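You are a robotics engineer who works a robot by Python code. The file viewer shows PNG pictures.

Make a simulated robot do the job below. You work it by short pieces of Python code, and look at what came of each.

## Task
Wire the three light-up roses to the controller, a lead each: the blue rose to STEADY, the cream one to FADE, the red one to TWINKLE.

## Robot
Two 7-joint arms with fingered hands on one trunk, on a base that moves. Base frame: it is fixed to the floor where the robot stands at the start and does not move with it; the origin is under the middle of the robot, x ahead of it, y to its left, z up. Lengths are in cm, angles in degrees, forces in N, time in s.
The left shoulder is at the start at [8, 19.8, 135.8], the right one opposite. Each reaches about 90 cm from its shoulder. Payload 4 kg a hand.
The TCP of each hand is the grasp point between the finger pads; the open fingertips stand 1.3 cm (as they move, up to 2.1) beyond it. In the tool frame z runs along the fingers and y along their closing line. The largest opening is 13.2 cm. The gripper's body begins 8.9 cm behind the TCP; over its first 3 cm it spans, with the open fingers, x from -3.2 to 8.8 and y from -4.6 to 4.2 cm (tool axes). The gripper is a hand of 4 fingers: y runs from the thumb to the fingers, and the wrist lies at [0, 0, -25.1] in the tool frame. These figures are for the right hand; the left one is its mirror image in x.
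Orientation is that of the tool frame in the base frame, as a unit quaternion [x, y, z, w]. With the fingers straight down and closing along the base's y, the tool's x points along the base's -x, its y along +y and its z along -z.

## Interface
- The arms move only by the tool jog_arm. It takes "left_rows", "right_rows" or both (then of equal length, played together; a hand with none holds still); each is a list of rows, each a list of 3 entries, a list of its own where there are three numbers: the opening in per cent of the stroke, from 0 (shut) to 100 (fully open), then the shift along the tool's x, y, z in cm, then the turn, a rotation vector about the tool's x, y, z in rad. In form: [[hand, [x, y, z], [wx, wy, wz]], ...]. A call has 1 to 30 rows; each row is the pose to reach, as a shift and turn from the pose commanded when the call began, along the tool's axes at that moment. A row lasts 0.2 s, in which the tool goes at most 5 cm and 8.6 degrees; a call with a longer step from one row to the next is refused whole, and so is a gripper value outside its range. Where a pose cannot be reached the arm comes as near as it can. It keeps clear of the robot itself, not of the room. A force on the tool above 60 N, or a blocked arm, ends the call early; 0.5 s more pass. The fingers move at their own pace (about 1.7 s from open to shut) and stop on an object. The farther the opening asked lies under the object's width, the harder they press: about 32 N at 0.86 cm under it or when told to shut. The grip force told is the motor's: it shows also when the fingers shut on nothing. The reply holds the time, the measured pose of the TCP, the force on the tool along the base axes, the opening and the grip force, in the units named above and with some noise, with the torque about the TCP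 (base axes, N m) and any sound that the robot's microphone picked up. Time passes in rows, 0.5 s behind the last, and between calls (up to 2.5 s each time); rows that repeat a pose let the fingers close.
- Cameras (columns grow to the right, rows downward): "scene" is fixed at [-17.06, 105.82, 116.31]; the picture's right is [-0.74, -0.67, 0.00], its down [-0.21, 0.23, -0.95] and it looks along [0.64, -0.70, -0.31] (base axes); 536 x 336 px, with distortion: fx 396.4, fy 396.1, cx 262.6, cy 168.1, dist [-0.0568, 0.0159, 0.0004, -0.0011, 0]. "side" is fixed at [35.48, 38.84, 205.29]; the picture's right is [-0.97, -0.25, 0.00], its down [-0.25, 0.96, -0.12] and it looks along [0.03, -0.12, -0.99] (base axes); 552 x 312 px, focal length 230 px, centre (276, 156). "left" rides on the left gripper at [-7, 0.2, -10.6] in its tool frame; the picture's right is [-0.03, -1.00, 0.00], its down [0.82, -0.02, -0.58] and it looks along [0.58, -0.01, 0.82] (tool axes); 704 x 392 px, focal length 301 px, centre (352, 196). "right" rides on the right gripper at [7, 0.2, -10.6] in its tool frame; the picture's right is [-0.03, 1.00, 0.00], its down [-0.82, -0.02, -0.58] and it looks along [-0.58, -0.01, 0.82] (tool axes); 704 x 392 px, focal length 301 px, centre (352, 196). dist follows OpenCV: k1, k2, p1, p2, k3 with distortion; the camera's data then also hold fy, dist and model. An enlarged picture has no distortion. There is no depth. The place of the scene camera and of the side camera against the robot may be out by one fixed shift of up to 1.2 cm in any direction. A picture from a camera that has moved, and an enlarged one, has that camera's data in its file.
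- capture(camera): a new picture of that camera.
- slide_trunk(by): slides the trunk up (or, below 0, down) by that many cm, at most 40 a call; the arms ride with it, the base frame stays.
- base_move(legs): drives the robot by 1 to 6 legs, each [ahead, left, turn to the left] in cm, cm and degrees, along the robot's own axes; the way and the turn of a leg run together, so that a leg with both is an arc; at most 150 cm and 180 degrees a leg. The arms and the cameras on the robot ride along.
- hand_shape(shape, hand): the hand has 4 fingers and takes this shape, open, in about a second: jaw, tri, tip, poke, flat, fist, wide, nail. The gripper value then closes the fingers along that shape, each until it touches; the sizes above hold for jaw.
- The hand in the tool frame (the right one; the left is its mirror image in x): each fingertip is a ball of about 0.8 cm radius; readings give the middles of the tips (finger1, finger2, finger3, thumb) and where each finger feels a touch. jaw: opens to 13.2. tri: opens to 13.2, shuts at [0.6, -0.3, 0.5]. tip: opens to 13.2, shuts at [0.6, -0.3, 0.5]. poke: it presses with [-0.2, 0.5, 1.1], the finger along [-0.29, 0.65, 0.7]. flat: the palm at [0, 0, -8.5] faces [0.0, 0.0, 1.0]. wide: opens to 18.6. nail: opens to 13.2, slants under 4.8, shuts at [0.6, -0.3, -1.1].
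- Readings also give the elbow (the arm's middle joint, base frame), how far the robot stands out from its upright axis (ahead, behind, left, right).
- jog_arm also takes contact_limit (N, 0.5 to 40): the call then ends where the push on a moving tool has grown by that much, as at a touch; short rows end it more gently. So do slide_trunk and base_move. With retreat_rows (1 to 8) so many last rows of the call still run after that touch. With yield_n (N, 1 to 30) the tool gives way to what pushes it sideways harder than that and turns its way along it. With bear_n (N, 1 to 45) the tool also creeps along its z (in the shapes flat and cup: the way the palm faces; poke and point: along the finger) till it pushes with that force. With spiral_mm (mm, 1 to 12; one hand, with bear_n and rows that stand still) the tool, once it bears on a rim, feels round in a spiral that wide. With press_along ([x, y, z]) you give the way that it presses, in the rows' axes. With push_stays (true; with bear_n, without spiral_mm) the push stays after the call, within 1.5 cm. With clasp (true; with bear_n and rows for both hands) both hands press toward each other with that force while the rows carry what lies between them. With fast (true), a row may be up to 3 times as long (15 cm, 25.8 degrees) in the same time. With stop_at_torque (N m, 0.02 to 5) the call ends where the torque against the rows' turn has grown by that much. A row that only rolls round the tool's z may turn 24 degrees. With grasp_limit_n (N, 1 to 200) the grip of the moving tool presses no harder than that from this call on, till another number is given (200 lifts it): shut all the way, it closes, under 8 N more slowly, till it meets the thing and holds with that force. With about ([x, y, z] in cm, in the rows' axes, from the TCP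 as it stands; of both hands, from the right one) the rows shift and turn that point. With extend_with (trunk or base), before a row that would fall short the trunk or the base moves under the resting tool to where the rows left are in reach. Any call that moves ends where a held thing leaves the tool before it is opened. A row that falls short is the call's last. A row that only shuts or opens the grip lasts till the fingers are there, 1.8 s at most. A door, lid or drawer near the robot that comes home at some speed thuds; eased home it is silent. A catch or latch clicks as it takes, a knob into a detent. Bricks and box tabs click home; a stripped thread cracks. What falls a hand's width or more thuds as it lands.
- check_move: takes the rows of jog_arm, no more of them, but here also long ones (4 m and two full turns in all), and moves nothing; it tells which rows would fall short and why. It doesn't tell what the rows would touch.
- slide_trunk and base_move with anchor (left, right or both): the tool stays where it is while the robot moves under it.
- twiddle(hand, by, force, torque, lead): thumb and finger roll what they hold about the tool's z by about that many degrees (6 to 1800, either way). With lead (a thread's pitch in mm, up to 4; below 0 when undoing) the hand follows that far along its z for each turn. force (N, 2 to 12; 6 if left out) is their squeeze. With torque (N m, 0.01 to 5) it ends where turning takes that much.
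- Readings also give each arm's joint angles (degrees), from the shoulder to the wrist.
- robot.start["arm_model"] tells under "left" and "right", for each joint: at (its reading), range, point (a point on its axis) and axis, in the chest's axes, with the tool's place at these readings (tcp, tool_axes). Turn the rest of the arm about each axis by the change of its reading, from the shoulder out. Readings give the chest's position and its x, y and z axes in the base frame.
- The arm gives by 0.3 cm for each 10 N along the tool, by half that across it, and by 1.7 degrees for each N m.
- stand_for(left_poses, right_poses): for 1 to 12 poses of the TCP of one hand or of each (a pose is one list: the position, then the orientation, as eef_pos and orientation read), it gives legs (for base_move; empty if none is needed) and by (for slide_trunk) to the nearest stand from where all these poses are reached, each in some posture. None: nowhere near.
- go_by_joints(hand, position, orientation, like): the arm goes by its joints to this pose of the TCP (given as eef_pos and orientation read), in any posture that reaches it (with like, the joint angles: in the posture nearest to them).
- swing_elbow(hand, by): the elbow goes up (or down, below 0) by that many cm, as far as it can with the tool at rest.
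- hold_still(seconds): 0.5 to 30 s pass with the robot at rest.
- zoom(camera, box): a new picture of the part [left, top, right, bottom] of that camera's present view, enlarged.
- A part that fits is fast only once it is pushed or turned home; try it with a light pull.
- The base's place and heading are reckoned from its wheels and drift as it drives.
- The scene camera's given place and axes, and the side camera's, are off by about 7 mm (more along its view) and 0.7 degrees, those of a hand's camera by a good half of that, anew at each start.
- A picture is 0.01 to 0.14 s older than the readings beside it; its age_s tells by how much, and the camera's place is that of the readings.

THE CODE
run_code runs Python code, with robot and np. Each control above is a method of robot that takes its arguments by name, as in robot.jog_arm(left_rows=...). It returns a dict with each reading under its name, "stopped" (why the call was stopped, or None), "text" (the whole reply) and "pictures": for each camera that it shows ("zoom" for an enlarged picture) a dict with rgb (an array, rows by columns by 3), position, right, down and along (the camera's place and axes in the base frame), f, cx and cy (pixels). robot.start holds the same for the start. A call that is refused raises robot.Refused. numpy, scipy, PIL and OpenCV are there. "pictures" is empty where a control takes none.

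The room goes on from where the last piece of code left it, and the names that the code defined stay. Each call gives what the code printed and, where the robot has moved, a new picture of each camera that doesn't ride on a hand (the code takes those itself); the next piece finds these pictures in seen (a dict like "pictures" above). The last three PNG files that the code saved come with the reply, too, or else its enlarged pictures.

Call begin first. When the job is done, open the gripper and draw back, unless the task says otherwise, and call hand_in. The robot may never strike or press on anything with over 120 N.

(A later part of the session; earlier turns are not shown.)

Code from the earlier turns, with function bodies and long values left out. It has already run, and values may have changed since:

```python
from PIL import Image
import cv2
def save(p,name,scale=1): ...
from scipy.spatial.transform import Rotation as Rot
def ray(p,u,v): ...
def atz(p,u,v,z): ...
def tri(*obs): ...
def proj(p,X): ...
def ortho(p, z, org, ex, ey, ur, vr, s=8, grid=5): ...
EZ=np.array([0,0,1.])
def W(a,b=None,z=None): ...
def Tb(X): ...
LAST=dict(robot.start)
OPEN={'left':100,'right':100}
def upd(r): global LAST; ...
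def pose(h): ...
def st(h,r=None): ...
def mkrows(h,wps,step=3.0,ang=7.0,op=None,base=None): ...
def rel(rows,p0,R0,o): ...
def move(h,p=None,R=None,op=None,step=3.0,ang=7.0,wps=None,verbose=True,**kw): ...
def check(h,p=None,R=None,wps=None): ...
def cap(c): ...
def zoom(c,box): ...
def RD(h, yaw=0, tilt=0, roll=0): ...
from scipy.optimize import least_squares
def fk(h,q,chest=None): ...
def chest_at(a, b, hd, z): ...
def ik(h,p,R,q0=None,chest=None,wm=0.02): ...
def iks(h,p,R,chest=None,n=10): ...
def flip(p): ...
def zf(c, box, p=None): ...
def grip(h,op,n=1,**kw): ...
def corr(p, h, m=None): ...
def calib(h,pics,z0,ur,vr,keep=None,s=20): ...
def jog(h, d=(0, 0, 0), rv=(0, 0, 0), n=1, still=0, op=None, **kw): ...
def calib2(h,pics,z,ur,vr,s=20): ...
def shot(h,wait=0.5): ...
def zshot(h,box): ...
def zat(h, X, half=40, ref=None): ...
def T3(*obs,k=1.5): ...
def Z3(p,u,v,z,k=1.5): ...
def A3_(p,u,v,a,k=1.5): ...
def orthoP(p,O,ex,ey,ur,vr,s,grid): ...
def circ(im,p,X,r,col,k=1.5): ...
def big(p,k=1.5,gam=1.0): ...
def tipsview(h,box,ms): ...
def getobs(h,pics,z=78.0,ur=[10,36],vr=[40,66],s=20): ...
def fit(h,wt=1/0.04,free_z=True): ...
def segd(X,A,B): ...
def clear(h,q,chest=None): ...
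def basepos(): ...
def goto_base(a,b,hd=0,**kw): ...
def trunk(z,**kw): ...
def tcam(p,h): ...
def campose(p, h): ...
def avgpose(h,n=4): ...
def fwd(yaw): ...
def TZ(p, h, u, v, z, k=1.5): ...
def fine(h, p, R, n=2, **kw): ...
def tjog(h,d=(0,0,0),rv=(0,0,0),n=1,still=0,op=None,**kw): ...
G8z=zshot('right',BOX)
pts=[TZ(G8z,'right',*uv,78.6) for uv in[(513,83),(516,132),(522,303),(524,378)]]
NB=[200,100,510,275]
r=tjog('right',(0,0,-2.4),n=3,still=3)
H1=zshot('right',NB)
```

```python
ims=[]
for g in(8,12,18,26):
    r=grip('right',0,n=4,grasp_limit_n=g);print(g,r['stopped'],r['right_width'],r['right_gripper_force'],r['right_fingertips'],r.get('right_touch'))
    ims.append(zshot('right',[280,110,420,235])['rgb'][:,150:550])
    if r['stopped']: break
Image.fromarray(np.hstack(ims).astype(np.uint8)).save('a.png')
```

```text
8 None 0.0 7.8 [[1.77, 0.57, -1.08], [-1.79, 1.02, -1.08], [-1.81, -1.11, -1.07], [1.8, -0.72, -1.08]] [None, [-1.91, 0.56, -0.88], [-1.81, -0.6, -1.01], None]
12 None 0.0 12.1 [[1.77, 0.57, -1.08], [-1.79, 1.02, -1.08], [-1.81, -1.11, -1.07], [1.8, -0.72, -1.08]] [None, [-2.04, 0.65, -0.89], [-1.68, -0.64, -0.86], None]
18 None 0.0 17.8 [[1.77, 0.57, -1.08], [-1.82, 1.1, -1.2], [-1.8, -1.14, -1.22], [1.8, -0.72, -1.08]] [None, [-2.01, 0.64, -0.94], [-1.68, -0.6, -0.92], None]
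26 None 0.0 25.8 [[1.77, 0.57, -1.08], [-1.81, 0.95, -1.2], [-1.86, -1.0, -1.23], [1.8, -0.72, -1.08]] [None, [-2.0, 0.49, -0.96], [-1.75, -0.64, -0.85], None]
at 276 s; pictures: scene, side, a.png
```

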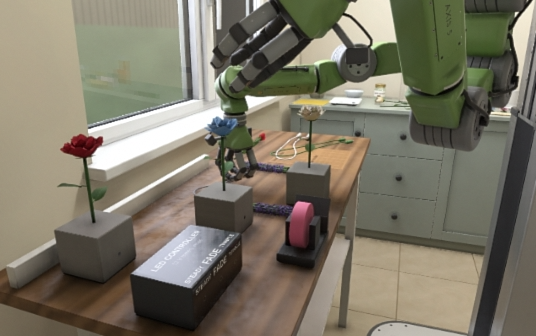

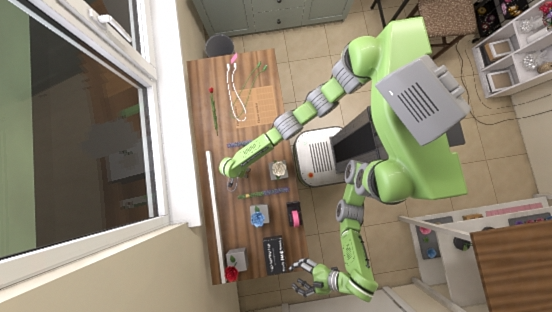

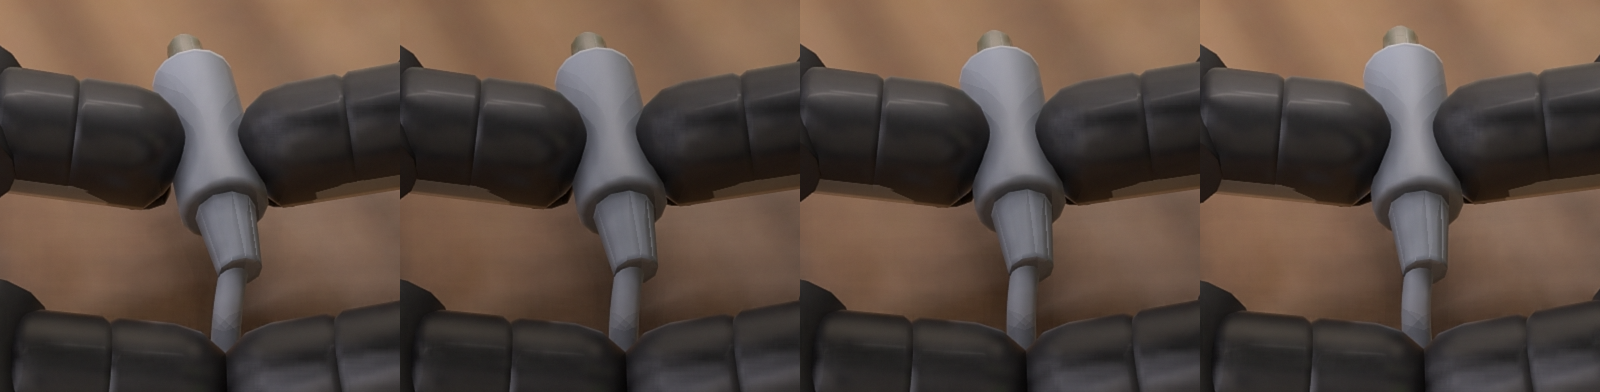

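```python
p,R=pose('right')
move('right',W(65,9,96),R,step=1.0)
save(zoom('scene',[170,90,330,220]),'a.png',1.5)
trunk(142.5);st('right');print(LAST.get('right_touch'))
upd(robot.hold_still(seconds=1))
save(zoom('scene',[150,50,350,220]),'b.png',1.5)
save(shot('right',0),'c.png',1.5)
```

```text
right T [65.23  9.1  96.14] x [ 0.45  0.89 -0.  ] z [-0. -0. -1.] F [-0.37  0.16  1.  ] w 0.0 g 26.2 stop None t 279.7
chest 142.29 None
right T [ 65.13   8.9  112.75] x [ 0.45  0.89 -0.  ] z [-0. -0. -1.] F [ 0.55  0.53 -0.3 ] w 0.0 g 26.1 stop None t 282.3
[None, [-1.99, 0.49, -0.95], [-1.79, -0.46, -0.91], None]
at 284 s; pictures: scene, side, a.png, b.png, c.png
```

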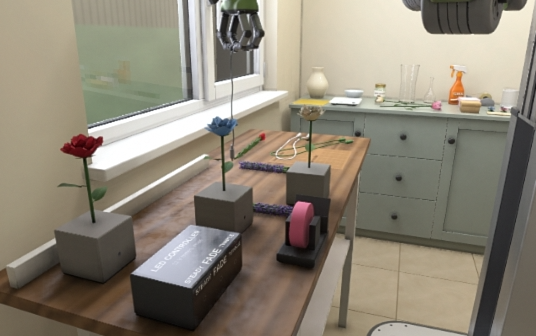

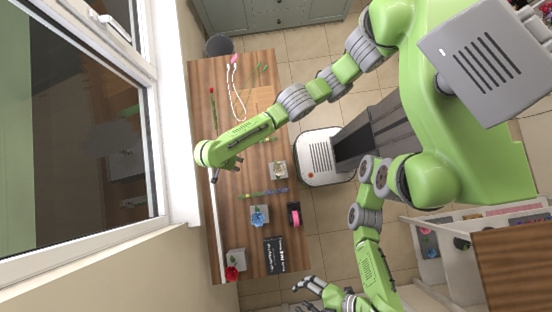

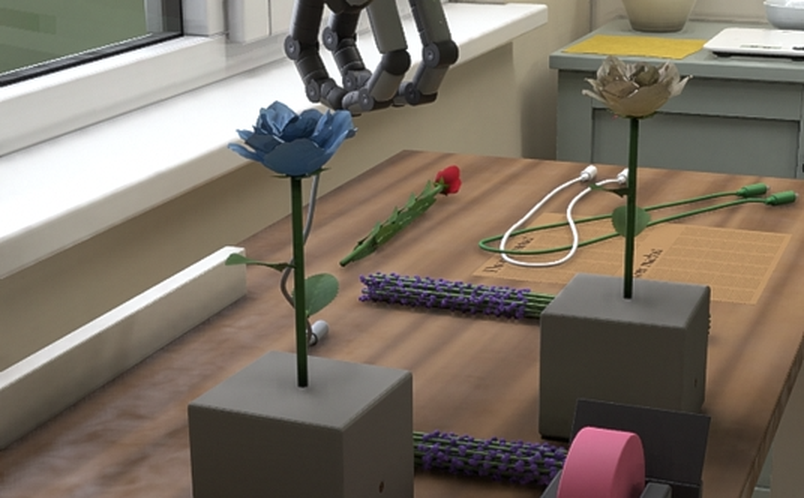

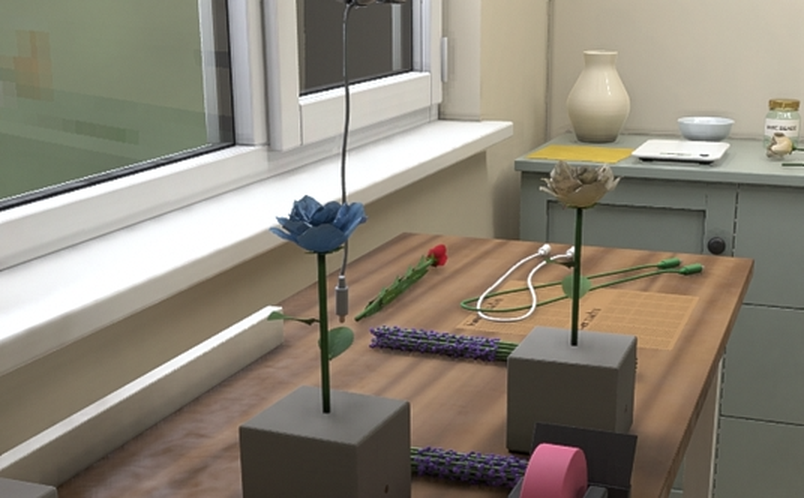

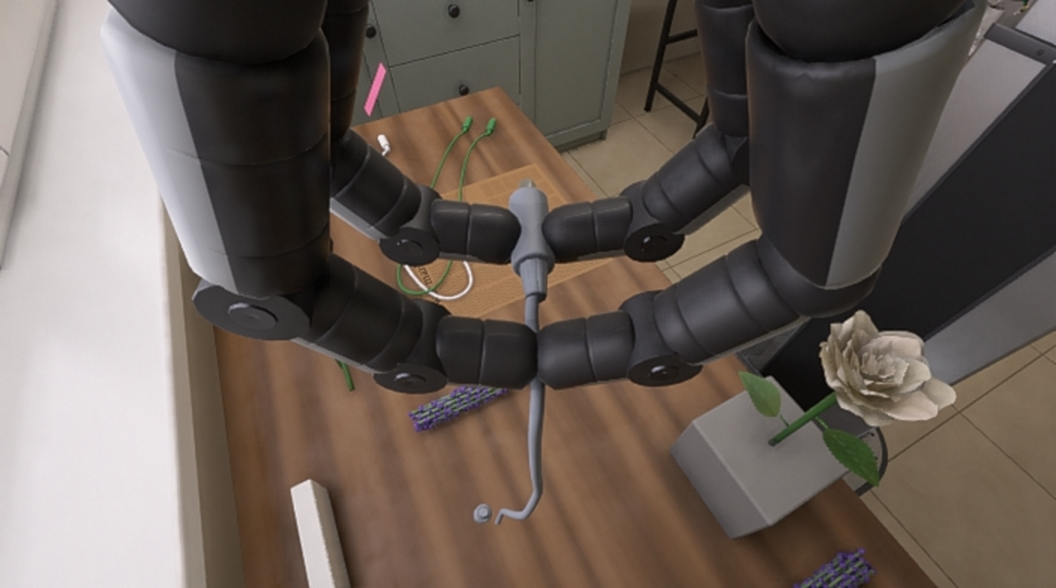

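```python
print(check('left',W(44,42,132),RD('left',0,55))[:200])
move('left',W(44,42,132),RD('left',0,55),step=3);print(LAST['left_joint angles'],Tb(LAST['left_elbow']),LAST['stands out'])
wps=[(W(68,9,116),RD('right',-60,0)),(W(72,10,121),RD('right',0,12))]
print(check('right',wps=wps)[:200])
move('right',wps=wps,step=1.0,ang=5);print(LAST['right_joint angles'],LAST.get('right_touch'))
upd(robot.hold_still(seconds=2))
save(zoom('scene',[120,0,400,220]),'b.png',1.5)
```

```text
every row is in reach
left fingertips at the last pose, as now bent (base frame): [[24.4, 53.0, 130.4], [26.3, 53.8, 133.3], [24.1, 59.0, 133.3], [22.3, 58.1, 130.4]]
left T [ 43.81  41.85 132.15] x [0.58 0.   0.82] z [ 0.82  0.01 -0.58] F [-0.03  0.45  0.4 ] w 3.88 g 0.2 stop None t 287.9
[61.3, -40.6, 84.4, 113.5, 109.3, -146.5, -52.5] [ 15.91  28.32 119.95] [65.5, 27.5, 42.7, 28.8]
every row is in reach
right fingertips at the last pose, as now bent (base frame): [[60.1, 37.4, 121.5], [63.1, 39.3, 122.5], [63.9, 37.4, 122.5], [60.6, 36.3, 121.5]]
right T [ 71.97  10.19 120.9 ] x [-0.98 -0.   -0.21] z [ 0.21 -0.   -0.98] F [ 0.81 -0.13 -0.8 ] w 0.0 g 26.2 stop None t 293.5
[-24.9, 48.9, 36.9, 35.3, 50.3, -142.4, -12.0] [None, [-1.88, 0.49, -0.79], [-1.8, -0.48, -0.88], None]
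at 296 s; pictures: scene, side, b.png
```

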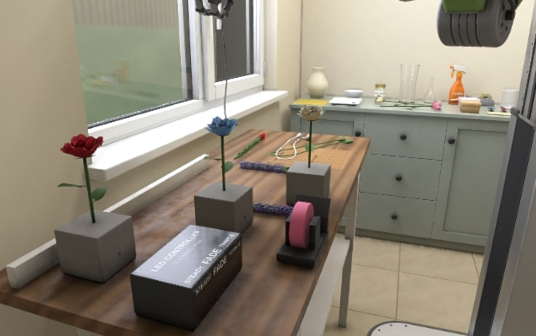

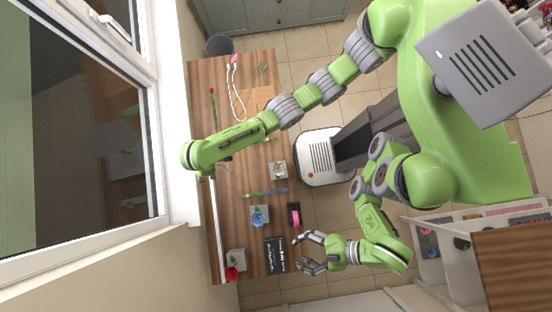

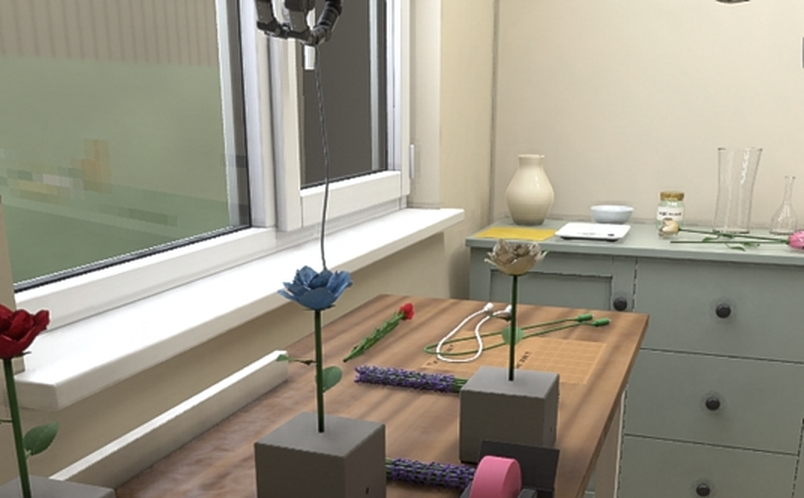

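```python
goto_base(6,30,anchor='right');st('right')
move('right',W(72,34,121),RD('right',0,12),step=1.0)
goto_base(5,48,anchor='right');st('right');print(LAST['stands out'])
move('right',wps=[(W(70,43,121),RD('right',0,12)),(W(61,54,120),RD('right',0,12))],step=0.8)
upd(robot.hold_still(seconds=3));print(LAST.get('right_touch'),LAST['right_joint angles'])
J1=shot('right',0);save(J1,'a.png',1.5)
```

```text
base [ 5.95 30.39  0.1 ] None
right T [ 71.94  10.46 121.  ] x [-0.98 -0.   -0.21] z [ 0.21 -0.   -0.98] F [ 0.33  0.51 -0.1 ] w 0.0 g 25.8 stop None t 303.8
right T [ 72.03  34.   120.95] x [-0.98 -0.   -0.21] z [ 0.21  0.   -0.98] F [-0.7   0.41 -0.4 ] w 0.0 g 25.8 stop None t 309.2
base [ 4.85 47.78 -0.1 ] None
right T [ 72.27  33.96 120.84] x [-0.98 -0.   -0.21] z [ 0.21  0.   -0.98] F [-0.76  0.   -0.2 ] w 0.0 g 26.4 stop None t 313.6
[69.9, 27.5, 42.7, 27.5]
right T [ 60.84  54.09 120.17] x [-0.98 -0.   -0.21] z [ 0.21  0.   -0.98] F [-0.11 -0.5  -0.1 ] w 0.0 g 26.2 stop None t 320.2
[None, [-1.91, 0.56, -0.76], [-1.79, -0.47, -0.88], None] [-30.8, 19.2, 76.8, 26.8, 52.7, -146.7, -3.2]
at 323 s; pictures: scene, side, a.png
```

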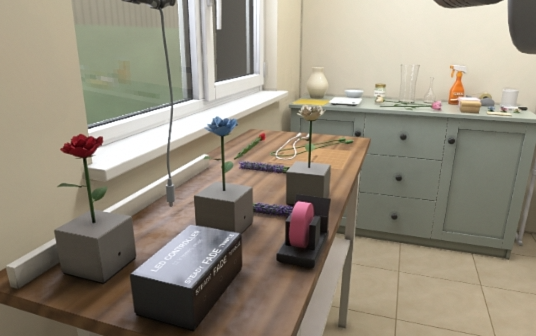

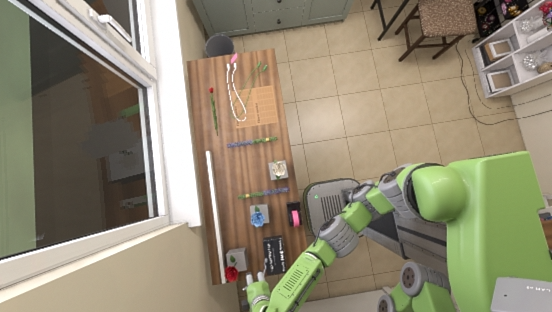

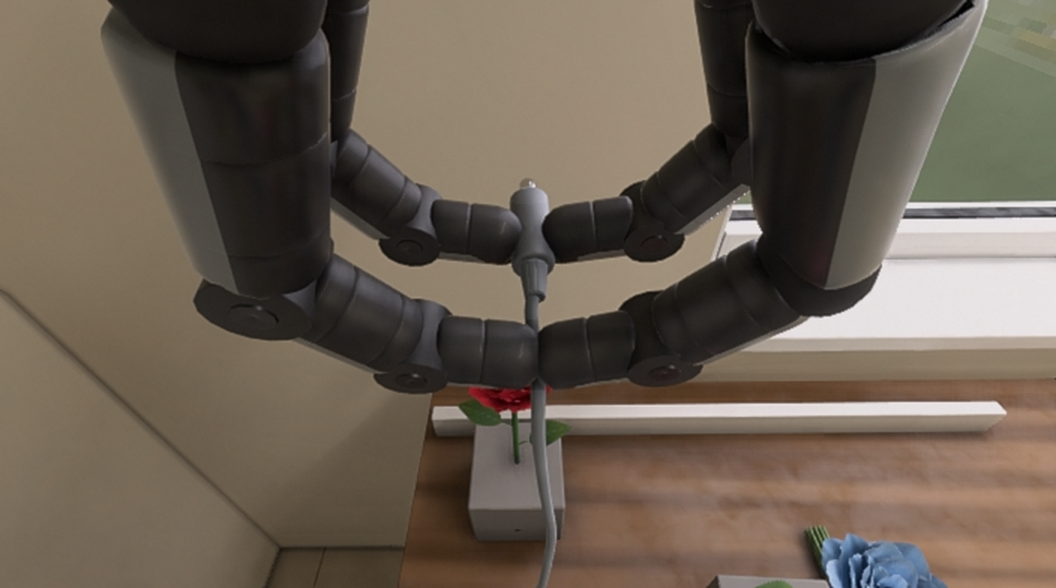

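```python
def B3(p,u,v,b,k=1.5):
    o,d=ray(p,(u+.5)/k-.5,(v+.5)/k-.5);o=Tb(o);d=Tb(d);return o+d*(b-o[1])/d[1]
Sz=zoom('scene',[100,170,260,330]);save(Sz,'a.png',2)
upd(robot.hold_still(seconds=0.5))
Sz2=zoom('scene',[100,170,260,330]);save(Sz2,'b.png',2)
save(zoom('side',[240,225,310,300]),'c.png',1.5)
```

```text
at 327 s; pictures: scene, side, a.png, b.png, c.png
```

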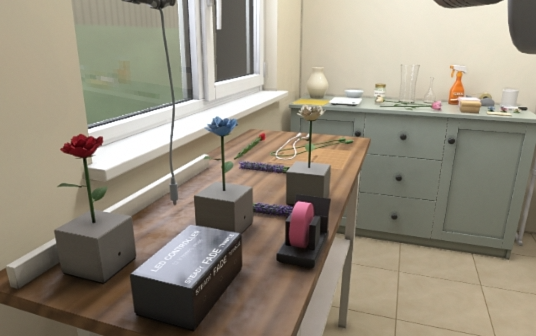

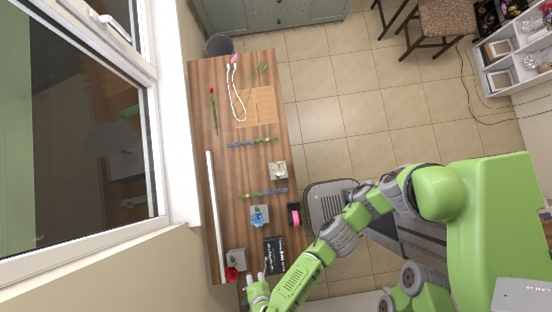

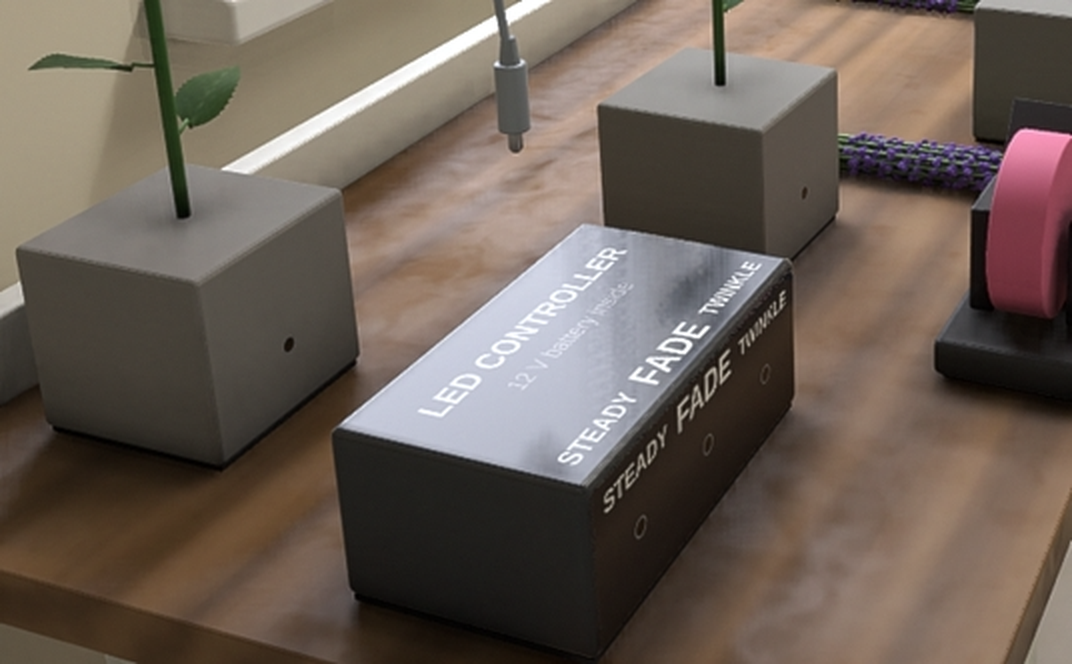

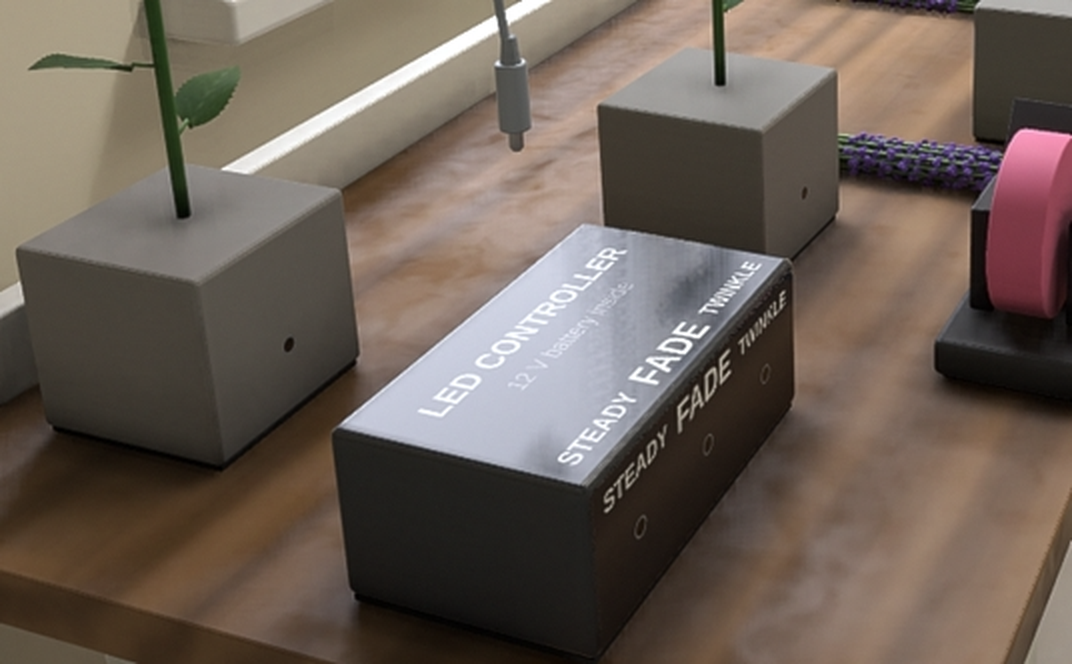

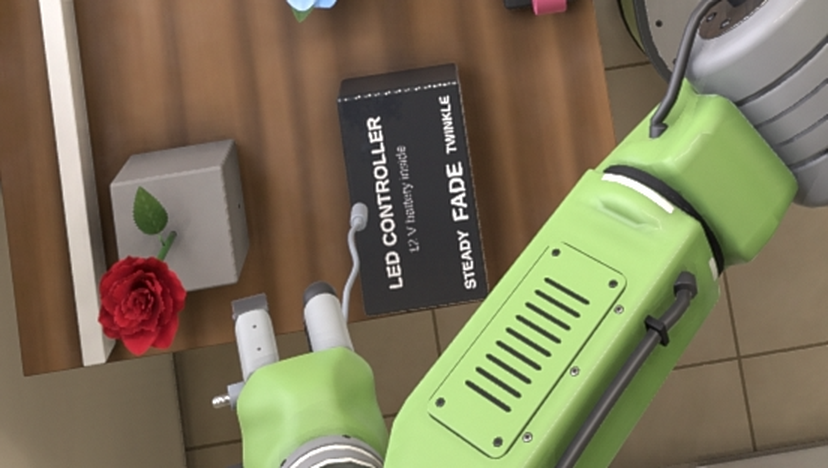

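```python
print('tip',B3(Sz2,516,151,54,2))
for n,uv,b in[('red',(289,344),56.1),('blue',(805,193),35.3),('tw',(766,374),51.0),('fade',(708,444),56.3),('steady',(641,526),61.6),('ctrl top back-left',(334,432),64.5),('ctrl top front-left',(592,486),64.5)]: print(n,B3(Sz2,*uv,b,2))
```

```text
tip [58.27 54.   91.17]
red [68.48 56.1  81.9 ]
blue [53.77 35.3  81.84]
tw [49.25 51.   81.39]
fade [49.37 56.3  81.4 ]
steady [49.47 61.6  81.4 ]
ctrl top back-left [59.59 64.5  84.78]
ctrl top front-left [49.58 64.5  84.91]
at 327 s; pictures: none, as the robot has not moved
```

```python
Rr=RD('right',0,12)
move('right',wps=[(W(60,56,115),Rr),(W(60,56,113.7),Rr),(W(56,56,112),Rr),(W(53,56,108),RD('right',0,8))],step=0.6)
save(zoom('scene',[100,150,280,330]),'a.png',1.6)
```

```text
right T [ 53.05  56.   108.  ] x [-0.99  0.   -0.14] z [ 0.14 -0.   -0.99] F [-0.03 -0.32 -0.4 ] w 0.0 g 26.1 stop None t 336.4
at 337 s; pictures: scene, side, a.png
```

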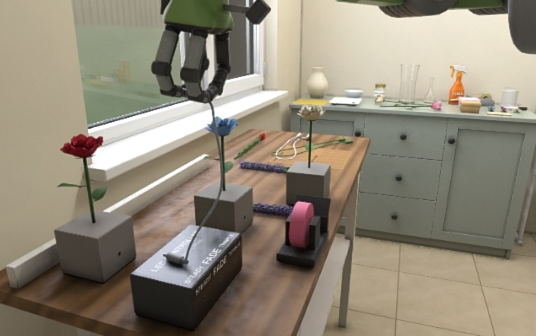

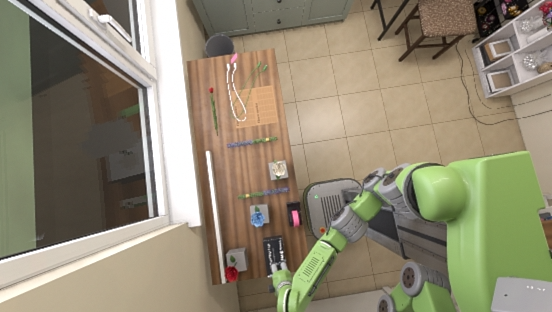

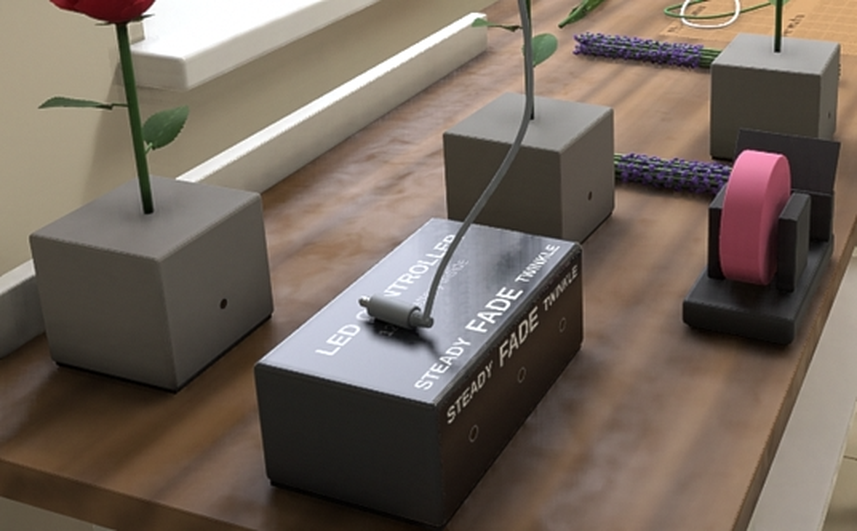

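```python
move('right',W(46,57,102),RD('right',0,0),step=0.8)
trunk(136,anchor='right');st('right')
move('right',wps=[(W(41.5,57,95),RD('right')),(W(41.5,55,88),RD('right'))],step=0.8)
print(LAST['right_joint angles'])
K1=shot('right');save(K1,'a.png',1.5)
save(zoom('scene',[110,170,310,335]),'b.png',1.6)
```

```text
right T [ 46.06  57.   102.02] x [-1.  0. -0.] z [ 0.    0.01 -1.  ] F [-0.32  0.03  0.  ] w 0.0 g 25.7 stop None t 340.3
chest 136.95 None
right T [ 46.15  57.1  102.01] x [-1.  0. -0.] z [ 0.    0.01 -1.  ] F [ 0.33 -0.25 -0.6 ] w 0.0 g 25.6 stop None t 341.9
right T [41.43 54.89 88.1 ] x [-1. -0.  0.] z [-0. -0. -1.] F [ 0.55 -0.24  0.3 ] w 0.0 g 26.1 stop None t 346.5
[-43.3, -23.0, 69.1, 52.2, 41.8, -122.0, -4.8]
at 347 s; pictures: scene, side, a.png, b.png
```

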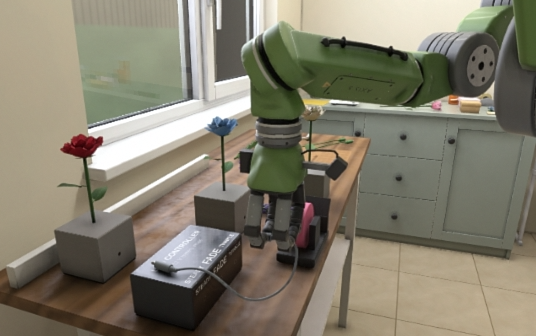

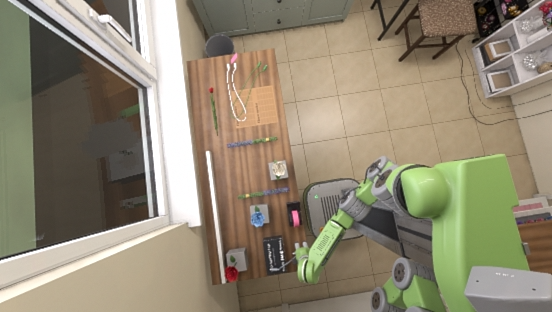

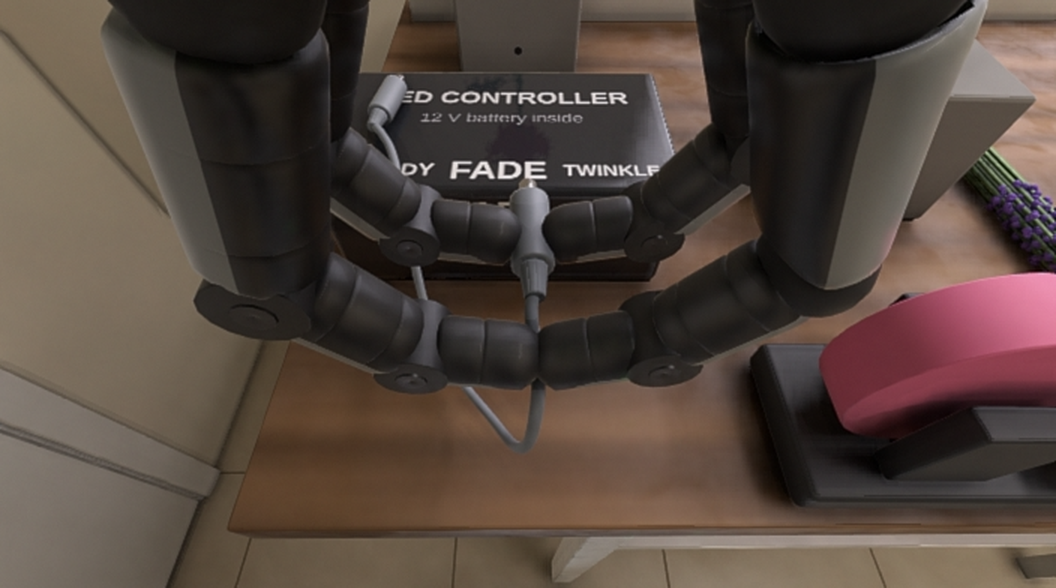

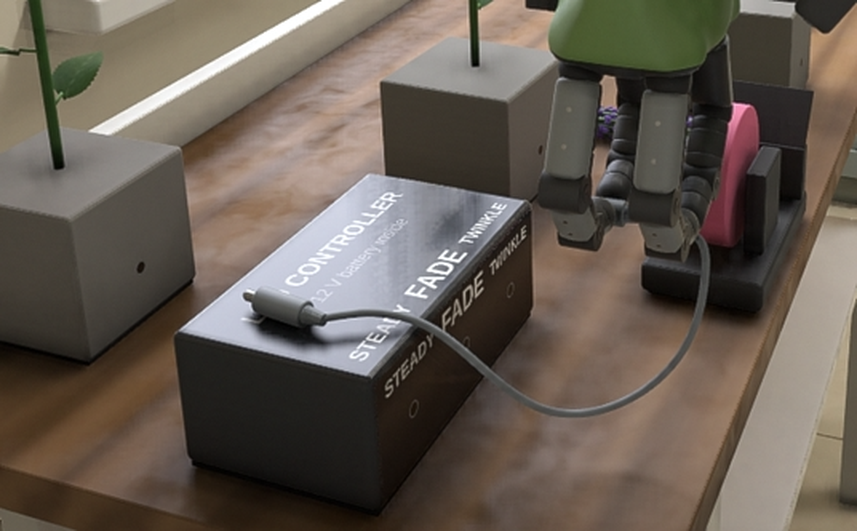

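```python
PB=[305,105,405,205]
Q1=zshot('right',PB);Image.fromarray(big(Q1,2,0.7)).save('a.png');print(Q1['f'])
move('right',W(41.5,54,88),RD('right',30),step=0.8,ang=4)
upd(robot.hold_still(seconds=0.5));p,R=pose('right')
Sx=cap('scene');u,v=proj(Sx,p+R@np.array([-1.5,0,-0.9]));Q2=zoom('scene',[u-45,v-28,u+45,v+28]);Q2['tcp']=(p,R);Image.fromarray(big(Q2,2,0.7)).save('b.png')
```

```text
1181.0
right T [41.49 53.86 87.84] x [-0.87 -0.5   0.01] z [-0. -0. -1.] F [ 0.42 -0.29  0.4 ] w 0.0 g 26.2 stop None t 349.2
at 350 s; pictures: scene, side, a.png, b.png
```

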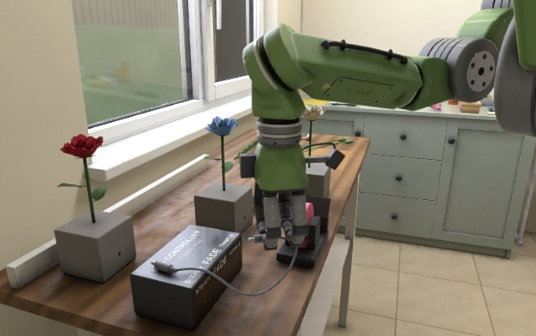

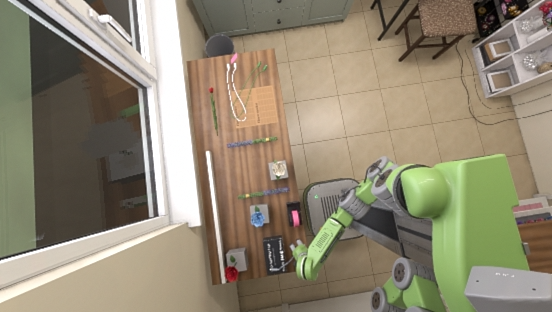

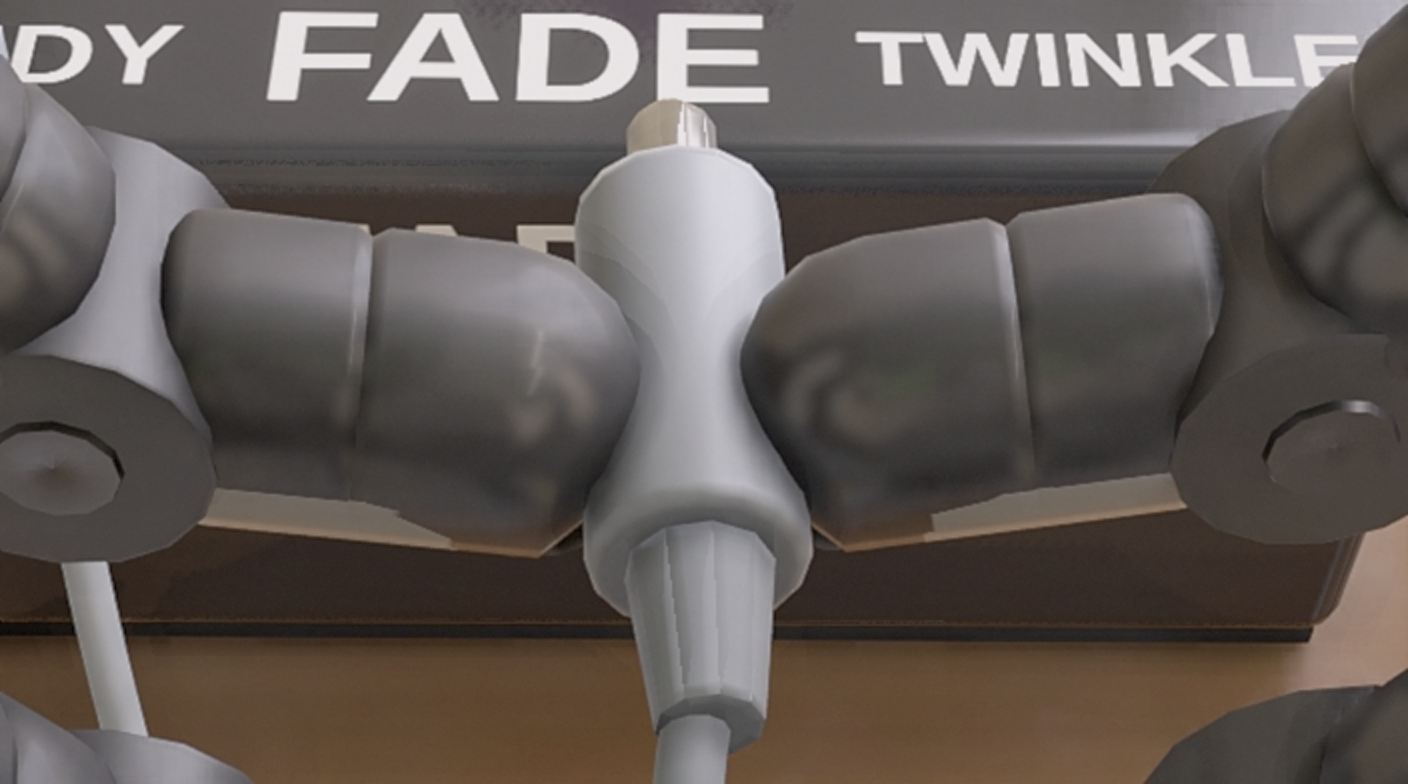

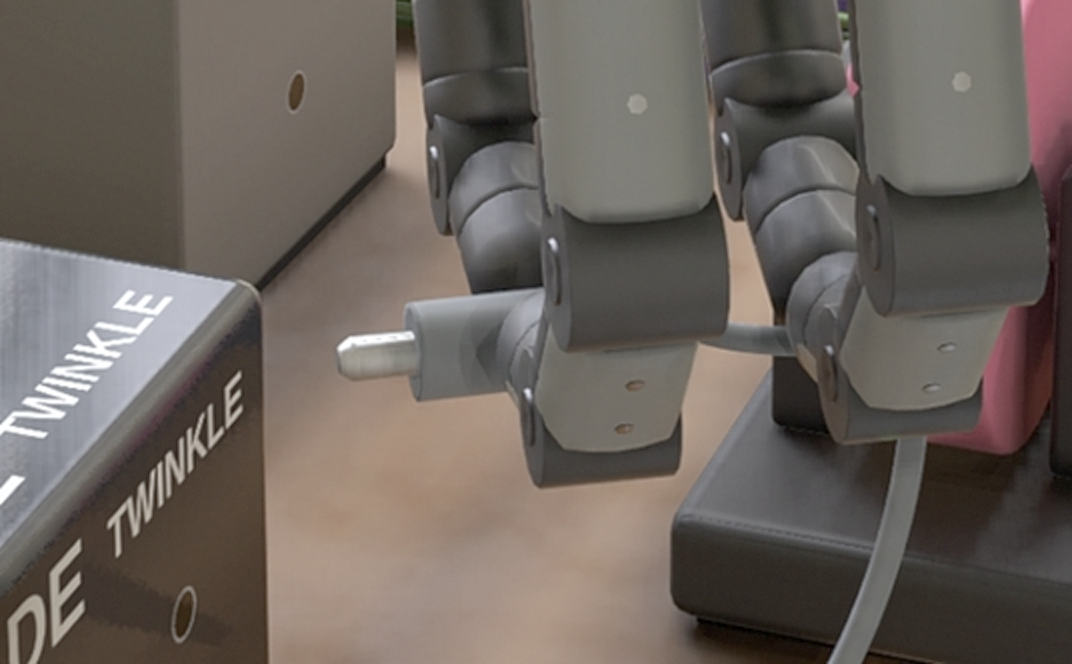

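```python
FS={'right':-1.0,'left':1.0}   # tool x sign of 'forward'
def plugaxes(h,x):
    yaw,pit=np.radians(x[3:5]);d=np.array([FS[h]*np.cos(yaw)*np.cos(pit),np.sin(yaw)*np.cos(pit),-np.sin(pit)])
    e1=np.cross(d,[0,0,1.]);e1/=np.linalg.norm(e1);return np.array(x[:3]),d,e1,np.cross(d,e1)
RINGS=[(0.95,0.14),(0.78,0.27),(0,0.27),(0,0.6),(-2.55,0.6),(-2.6,0.4),(-3.6,0.29)]
def rings(t,h,x,k):
    S,d,e1,e2=plugaxes(h,x);th=np.linspace(0,2*np.pi,73)
    out=[]
    for s,r in RINGS:
        P=S+s*d+r*(np.cos(th)[:,None]*e1+np.sin(th)[:,None]*e2)-t['position'];z=P@t['along']
        out.append(np.c_[(t['cx']+t['f']*(P@t['right'])/z+.5)*k-.5,(t['cy']+t['f']*(P@t['down'])/z+.5)*k-.5])
    return out
def fitplug(p,h,front,rear,pin,k=2,tail=None):
    # front=(umin,umax,vmin) rear=(umin,umax,vcentre) pin=(ucentre,vmin)
    t=tcam(p,h)
    def res(x):
        rg=rings(t,h,x,k);F,B=rg[3],rg[4];Pn=np.vstack(rg[:2])
        S,d,_,_=plugaxes(h,x);zp=(S+d*(FS[h]*1.8-S[0])/d[0])[2]
        e=[F[:,0].min()-front[0],F[:,0].max()-front[1],F[:,1].min()-front[2],B[:,0].min()-rear[0],B[:,0].max()-rear[1],(B[:,1].mean()-rear[2])/3,(rg[1][:,0].mean()-pin[0])/1.5,(Pn[:,1].min()-pin[1])/2]
        return np.r_[np.array(e)/2.0,(zp+0.95)/0.12,x[4]/3]
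    s=least_squares(res,[FS[h]*3.5,0,-0.95,0,0]);x=s.x
    S,d,_,_=plugaxes(h,x);print('shoulder',S,'yaw,pitch',x[3:],'tip',S+0.95*d,'res',s.fun)
    im=big(p,k,0.7)
    for r in rings(t,h,x,k): cv2.polylines(im,[np.round(r*8).astype(np.int32)],True,(255,255,0),1,cv2.LINE_AA,3)
    return x,im
PLUG={}
PLUG['right'],im=fitplug(Q1,'right',(576,782,146),(584,812,540),(672,98));Image.fromarray(im[:,400:1000]).save('a.png')
move('right',W(42.5,52.5,85),RD('right',0),step=0.8,ang=4)
move('right',W(43,51.6,80.6),RD('right',0),step=0.5,contact_limit=4)
K2=shot('right');K2z=zshot('right',[270,60,450,200]);Image.fromarray(big(K2z,1.5,0.7)).save('b.png')
save(zoom('scene',[150,190,330,335]),'c.png',1.6)
```

```text
shoulder [-3.61  0.03 -0.67] yaw,pitch [ 1.03 -2.52] tip [-4.56  0.04 -0.63] res [ 0.29 -0.61 -1.29 -0.49  0.57  1.52  0.35  1.36  1.69 -0.84]
right T [42.42 52.56 85.  ] x [-1.   -0.01 -0.  ] z [ 0.  0. -1.] F [-0.55  1.    0.5 ] w 0.0 g 26.7 stop None t 351.7
right T [42.97 51.56 80.42] x [-1.    0.    0.01] z [-0.01  0.   -1.  ] F [-0.14  0.17  0.2 ] w 0.0 g 26.2 stop None t 354.1
at 355 s; pictures: scene, side, a.png, b.png, c.png
```

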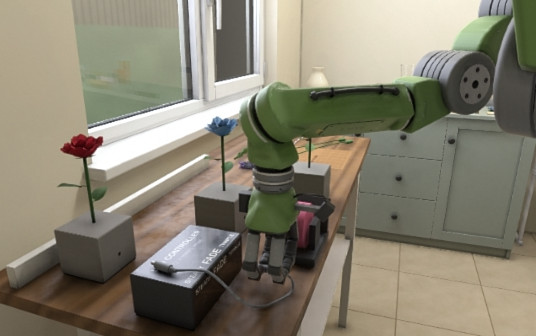

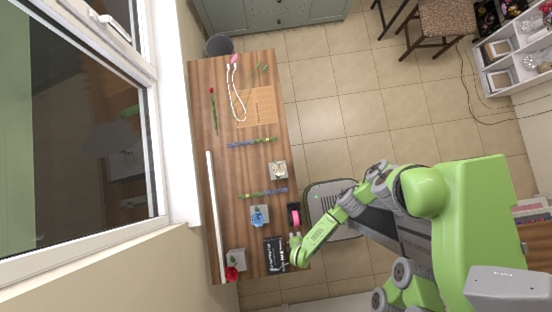

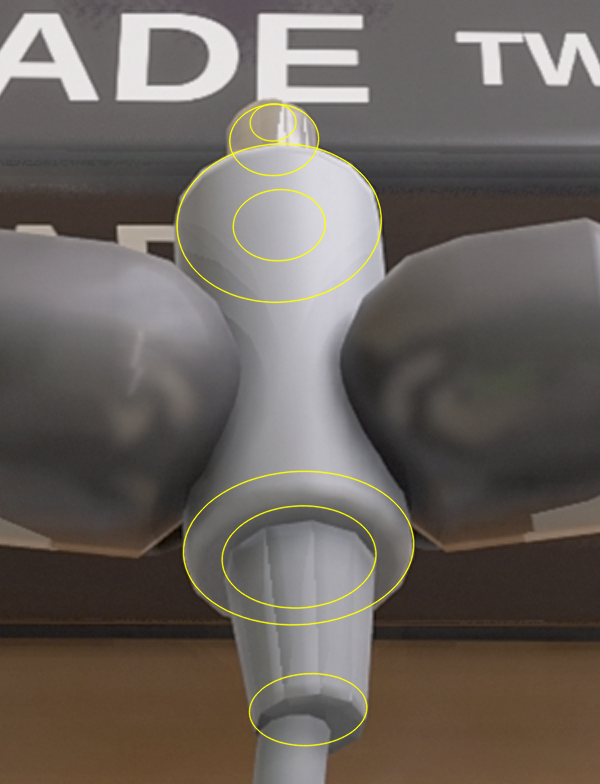

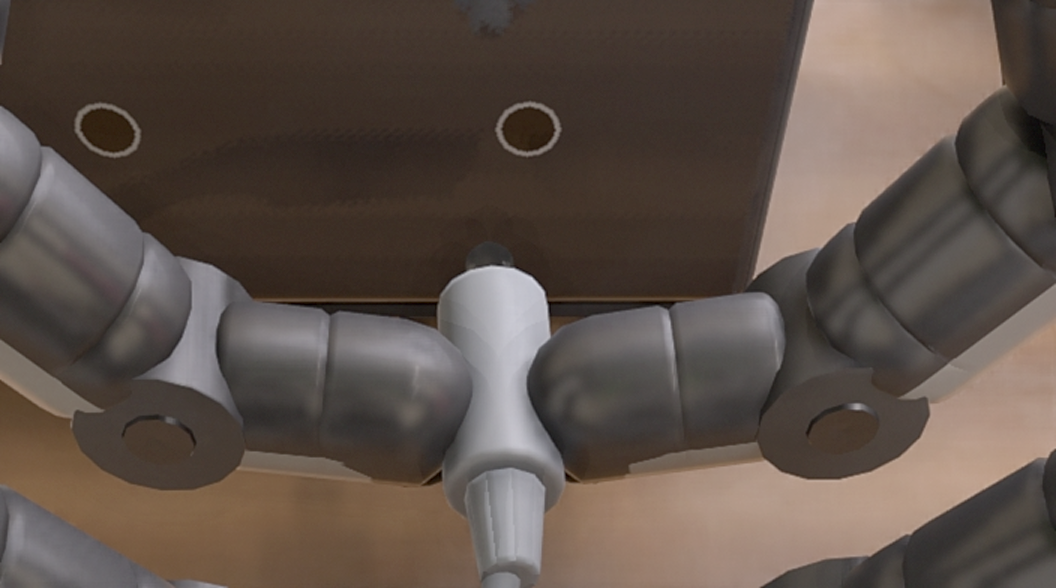

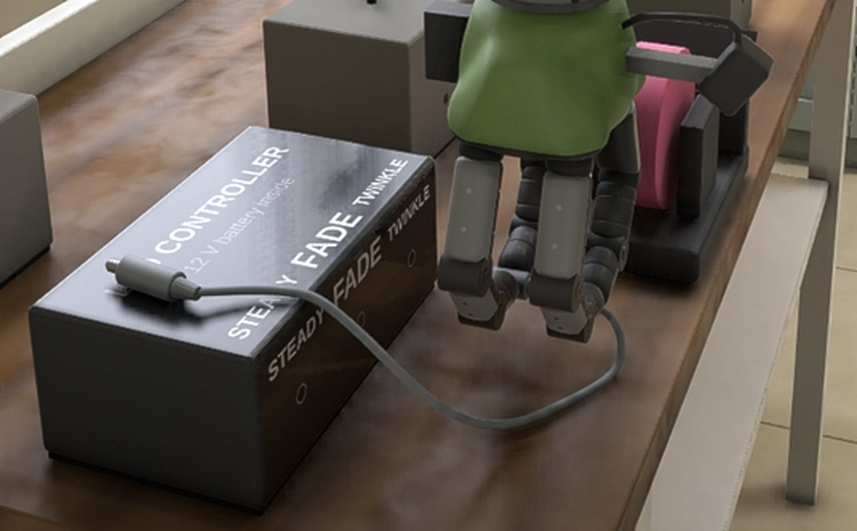

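```python
P,R=campose(K2z,'right');print('tcp',Tb(P))
for z in(80.8,81.0,81.2,81.4):
    A=TZ(K2z,'right',528,129,z);B=TZ(K2z,'right',107,130,z);print(z,A,B,np.linalg.norm(A-B),np.degrees(np.arctan2(B[0]-A[0],B[1]-A[1])))
for z in(78.0,78.3): print(z,TZ(K2z,'right',300,302 if z>78 else 316,z),TZ(K2z,'right',720,304 if z>78 else 318,z))
print(T3((K2z,528,129),(K1,600,226)))
```

```text
tcp [43.04 51.54 80.67]
80.8 [-7.53 -0.52 -0.14] [-7.65  5.   -0.15] 5.520528118619949 -1.2455700163161876
81.0 [-7.25 -0.5  -0.34] [-7.37  4.91 -0.35] 5.412758795657639 -1.2455700163161456
81.2 [-6.98 -0.49 -0.54] [-7.09  4.82 -0.55] 5.304989472695327 -1.2455700163161596
81.4 [-6.7  -0.47 -0.74] [-6.81  4.72 -0.75] 5.197220149733015 -1.245570016316155
78.0 [-7.07  2.79  2.65] [-6.88 -3.35  2.66]
78.3 [-7.04  2.75  2.35] [-6.86 -3.31  2.36]
(array([52.8 , 50.79, 79.27]), array([0.11, 0.11]))
at 355 s; pictures: none, as the robot has not moved
```

```python
def tipof(h):
    S,d,_,_=plugaxes(h,PLUG[h]);return S+0.95*d
def align(h,J,stand,dyaw=0,n=3):
    # bring the pin tip to stand cm before the tool-frame point J, turning dyaw (about +Z)
    P,R=pose(h);Rz=Rot.from_rotvec(R.T@EZ*np.radians(dyaw));S,d,_,_=plugaxes(h,PLUG[h])
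    hz=R.T@EZ;dd=Rz.apply(d);dd=dd-hz*(dd@hz);dd/=np.linalg.norm(dd)
    sh=np.array(J)-dd*stand-Rz.apply(tipof(h))
    return tjog(h,sh,np.degrees(Rz.as_rotvec()),n=n,still=2)
def jview(h,name,box=[290,85,420,175],k=2):
    p=zshot(h,box);im=big(p,k,0.7);t=tcam(p,h);c=(proj(t,tipof(h))+.5)*k-.5
    cv2.drawMarker(im,(int(round(c[0])),int(round(c[1]))),(255,255,0),cv2.MARKER_CROSS,14,1)
    Image.fromarray(im).save(name);print('tip px',c);return p
align('right',[-6.98,-0.49,-0.54],0.6,-2.3,n=6);st('right')
K3=jview('right','a.png')
```

```text
right T [44.77 51.18 80.37] x [-1.    0.04  0.  ] z [-0.  0. -1.] F [ 0.07 -1.12  0.6 ] w 0.0 g 25.8 stop None t 356.7
tip px [669.37 310.03]
at 357 s; pictures: scene, side, a.png
```

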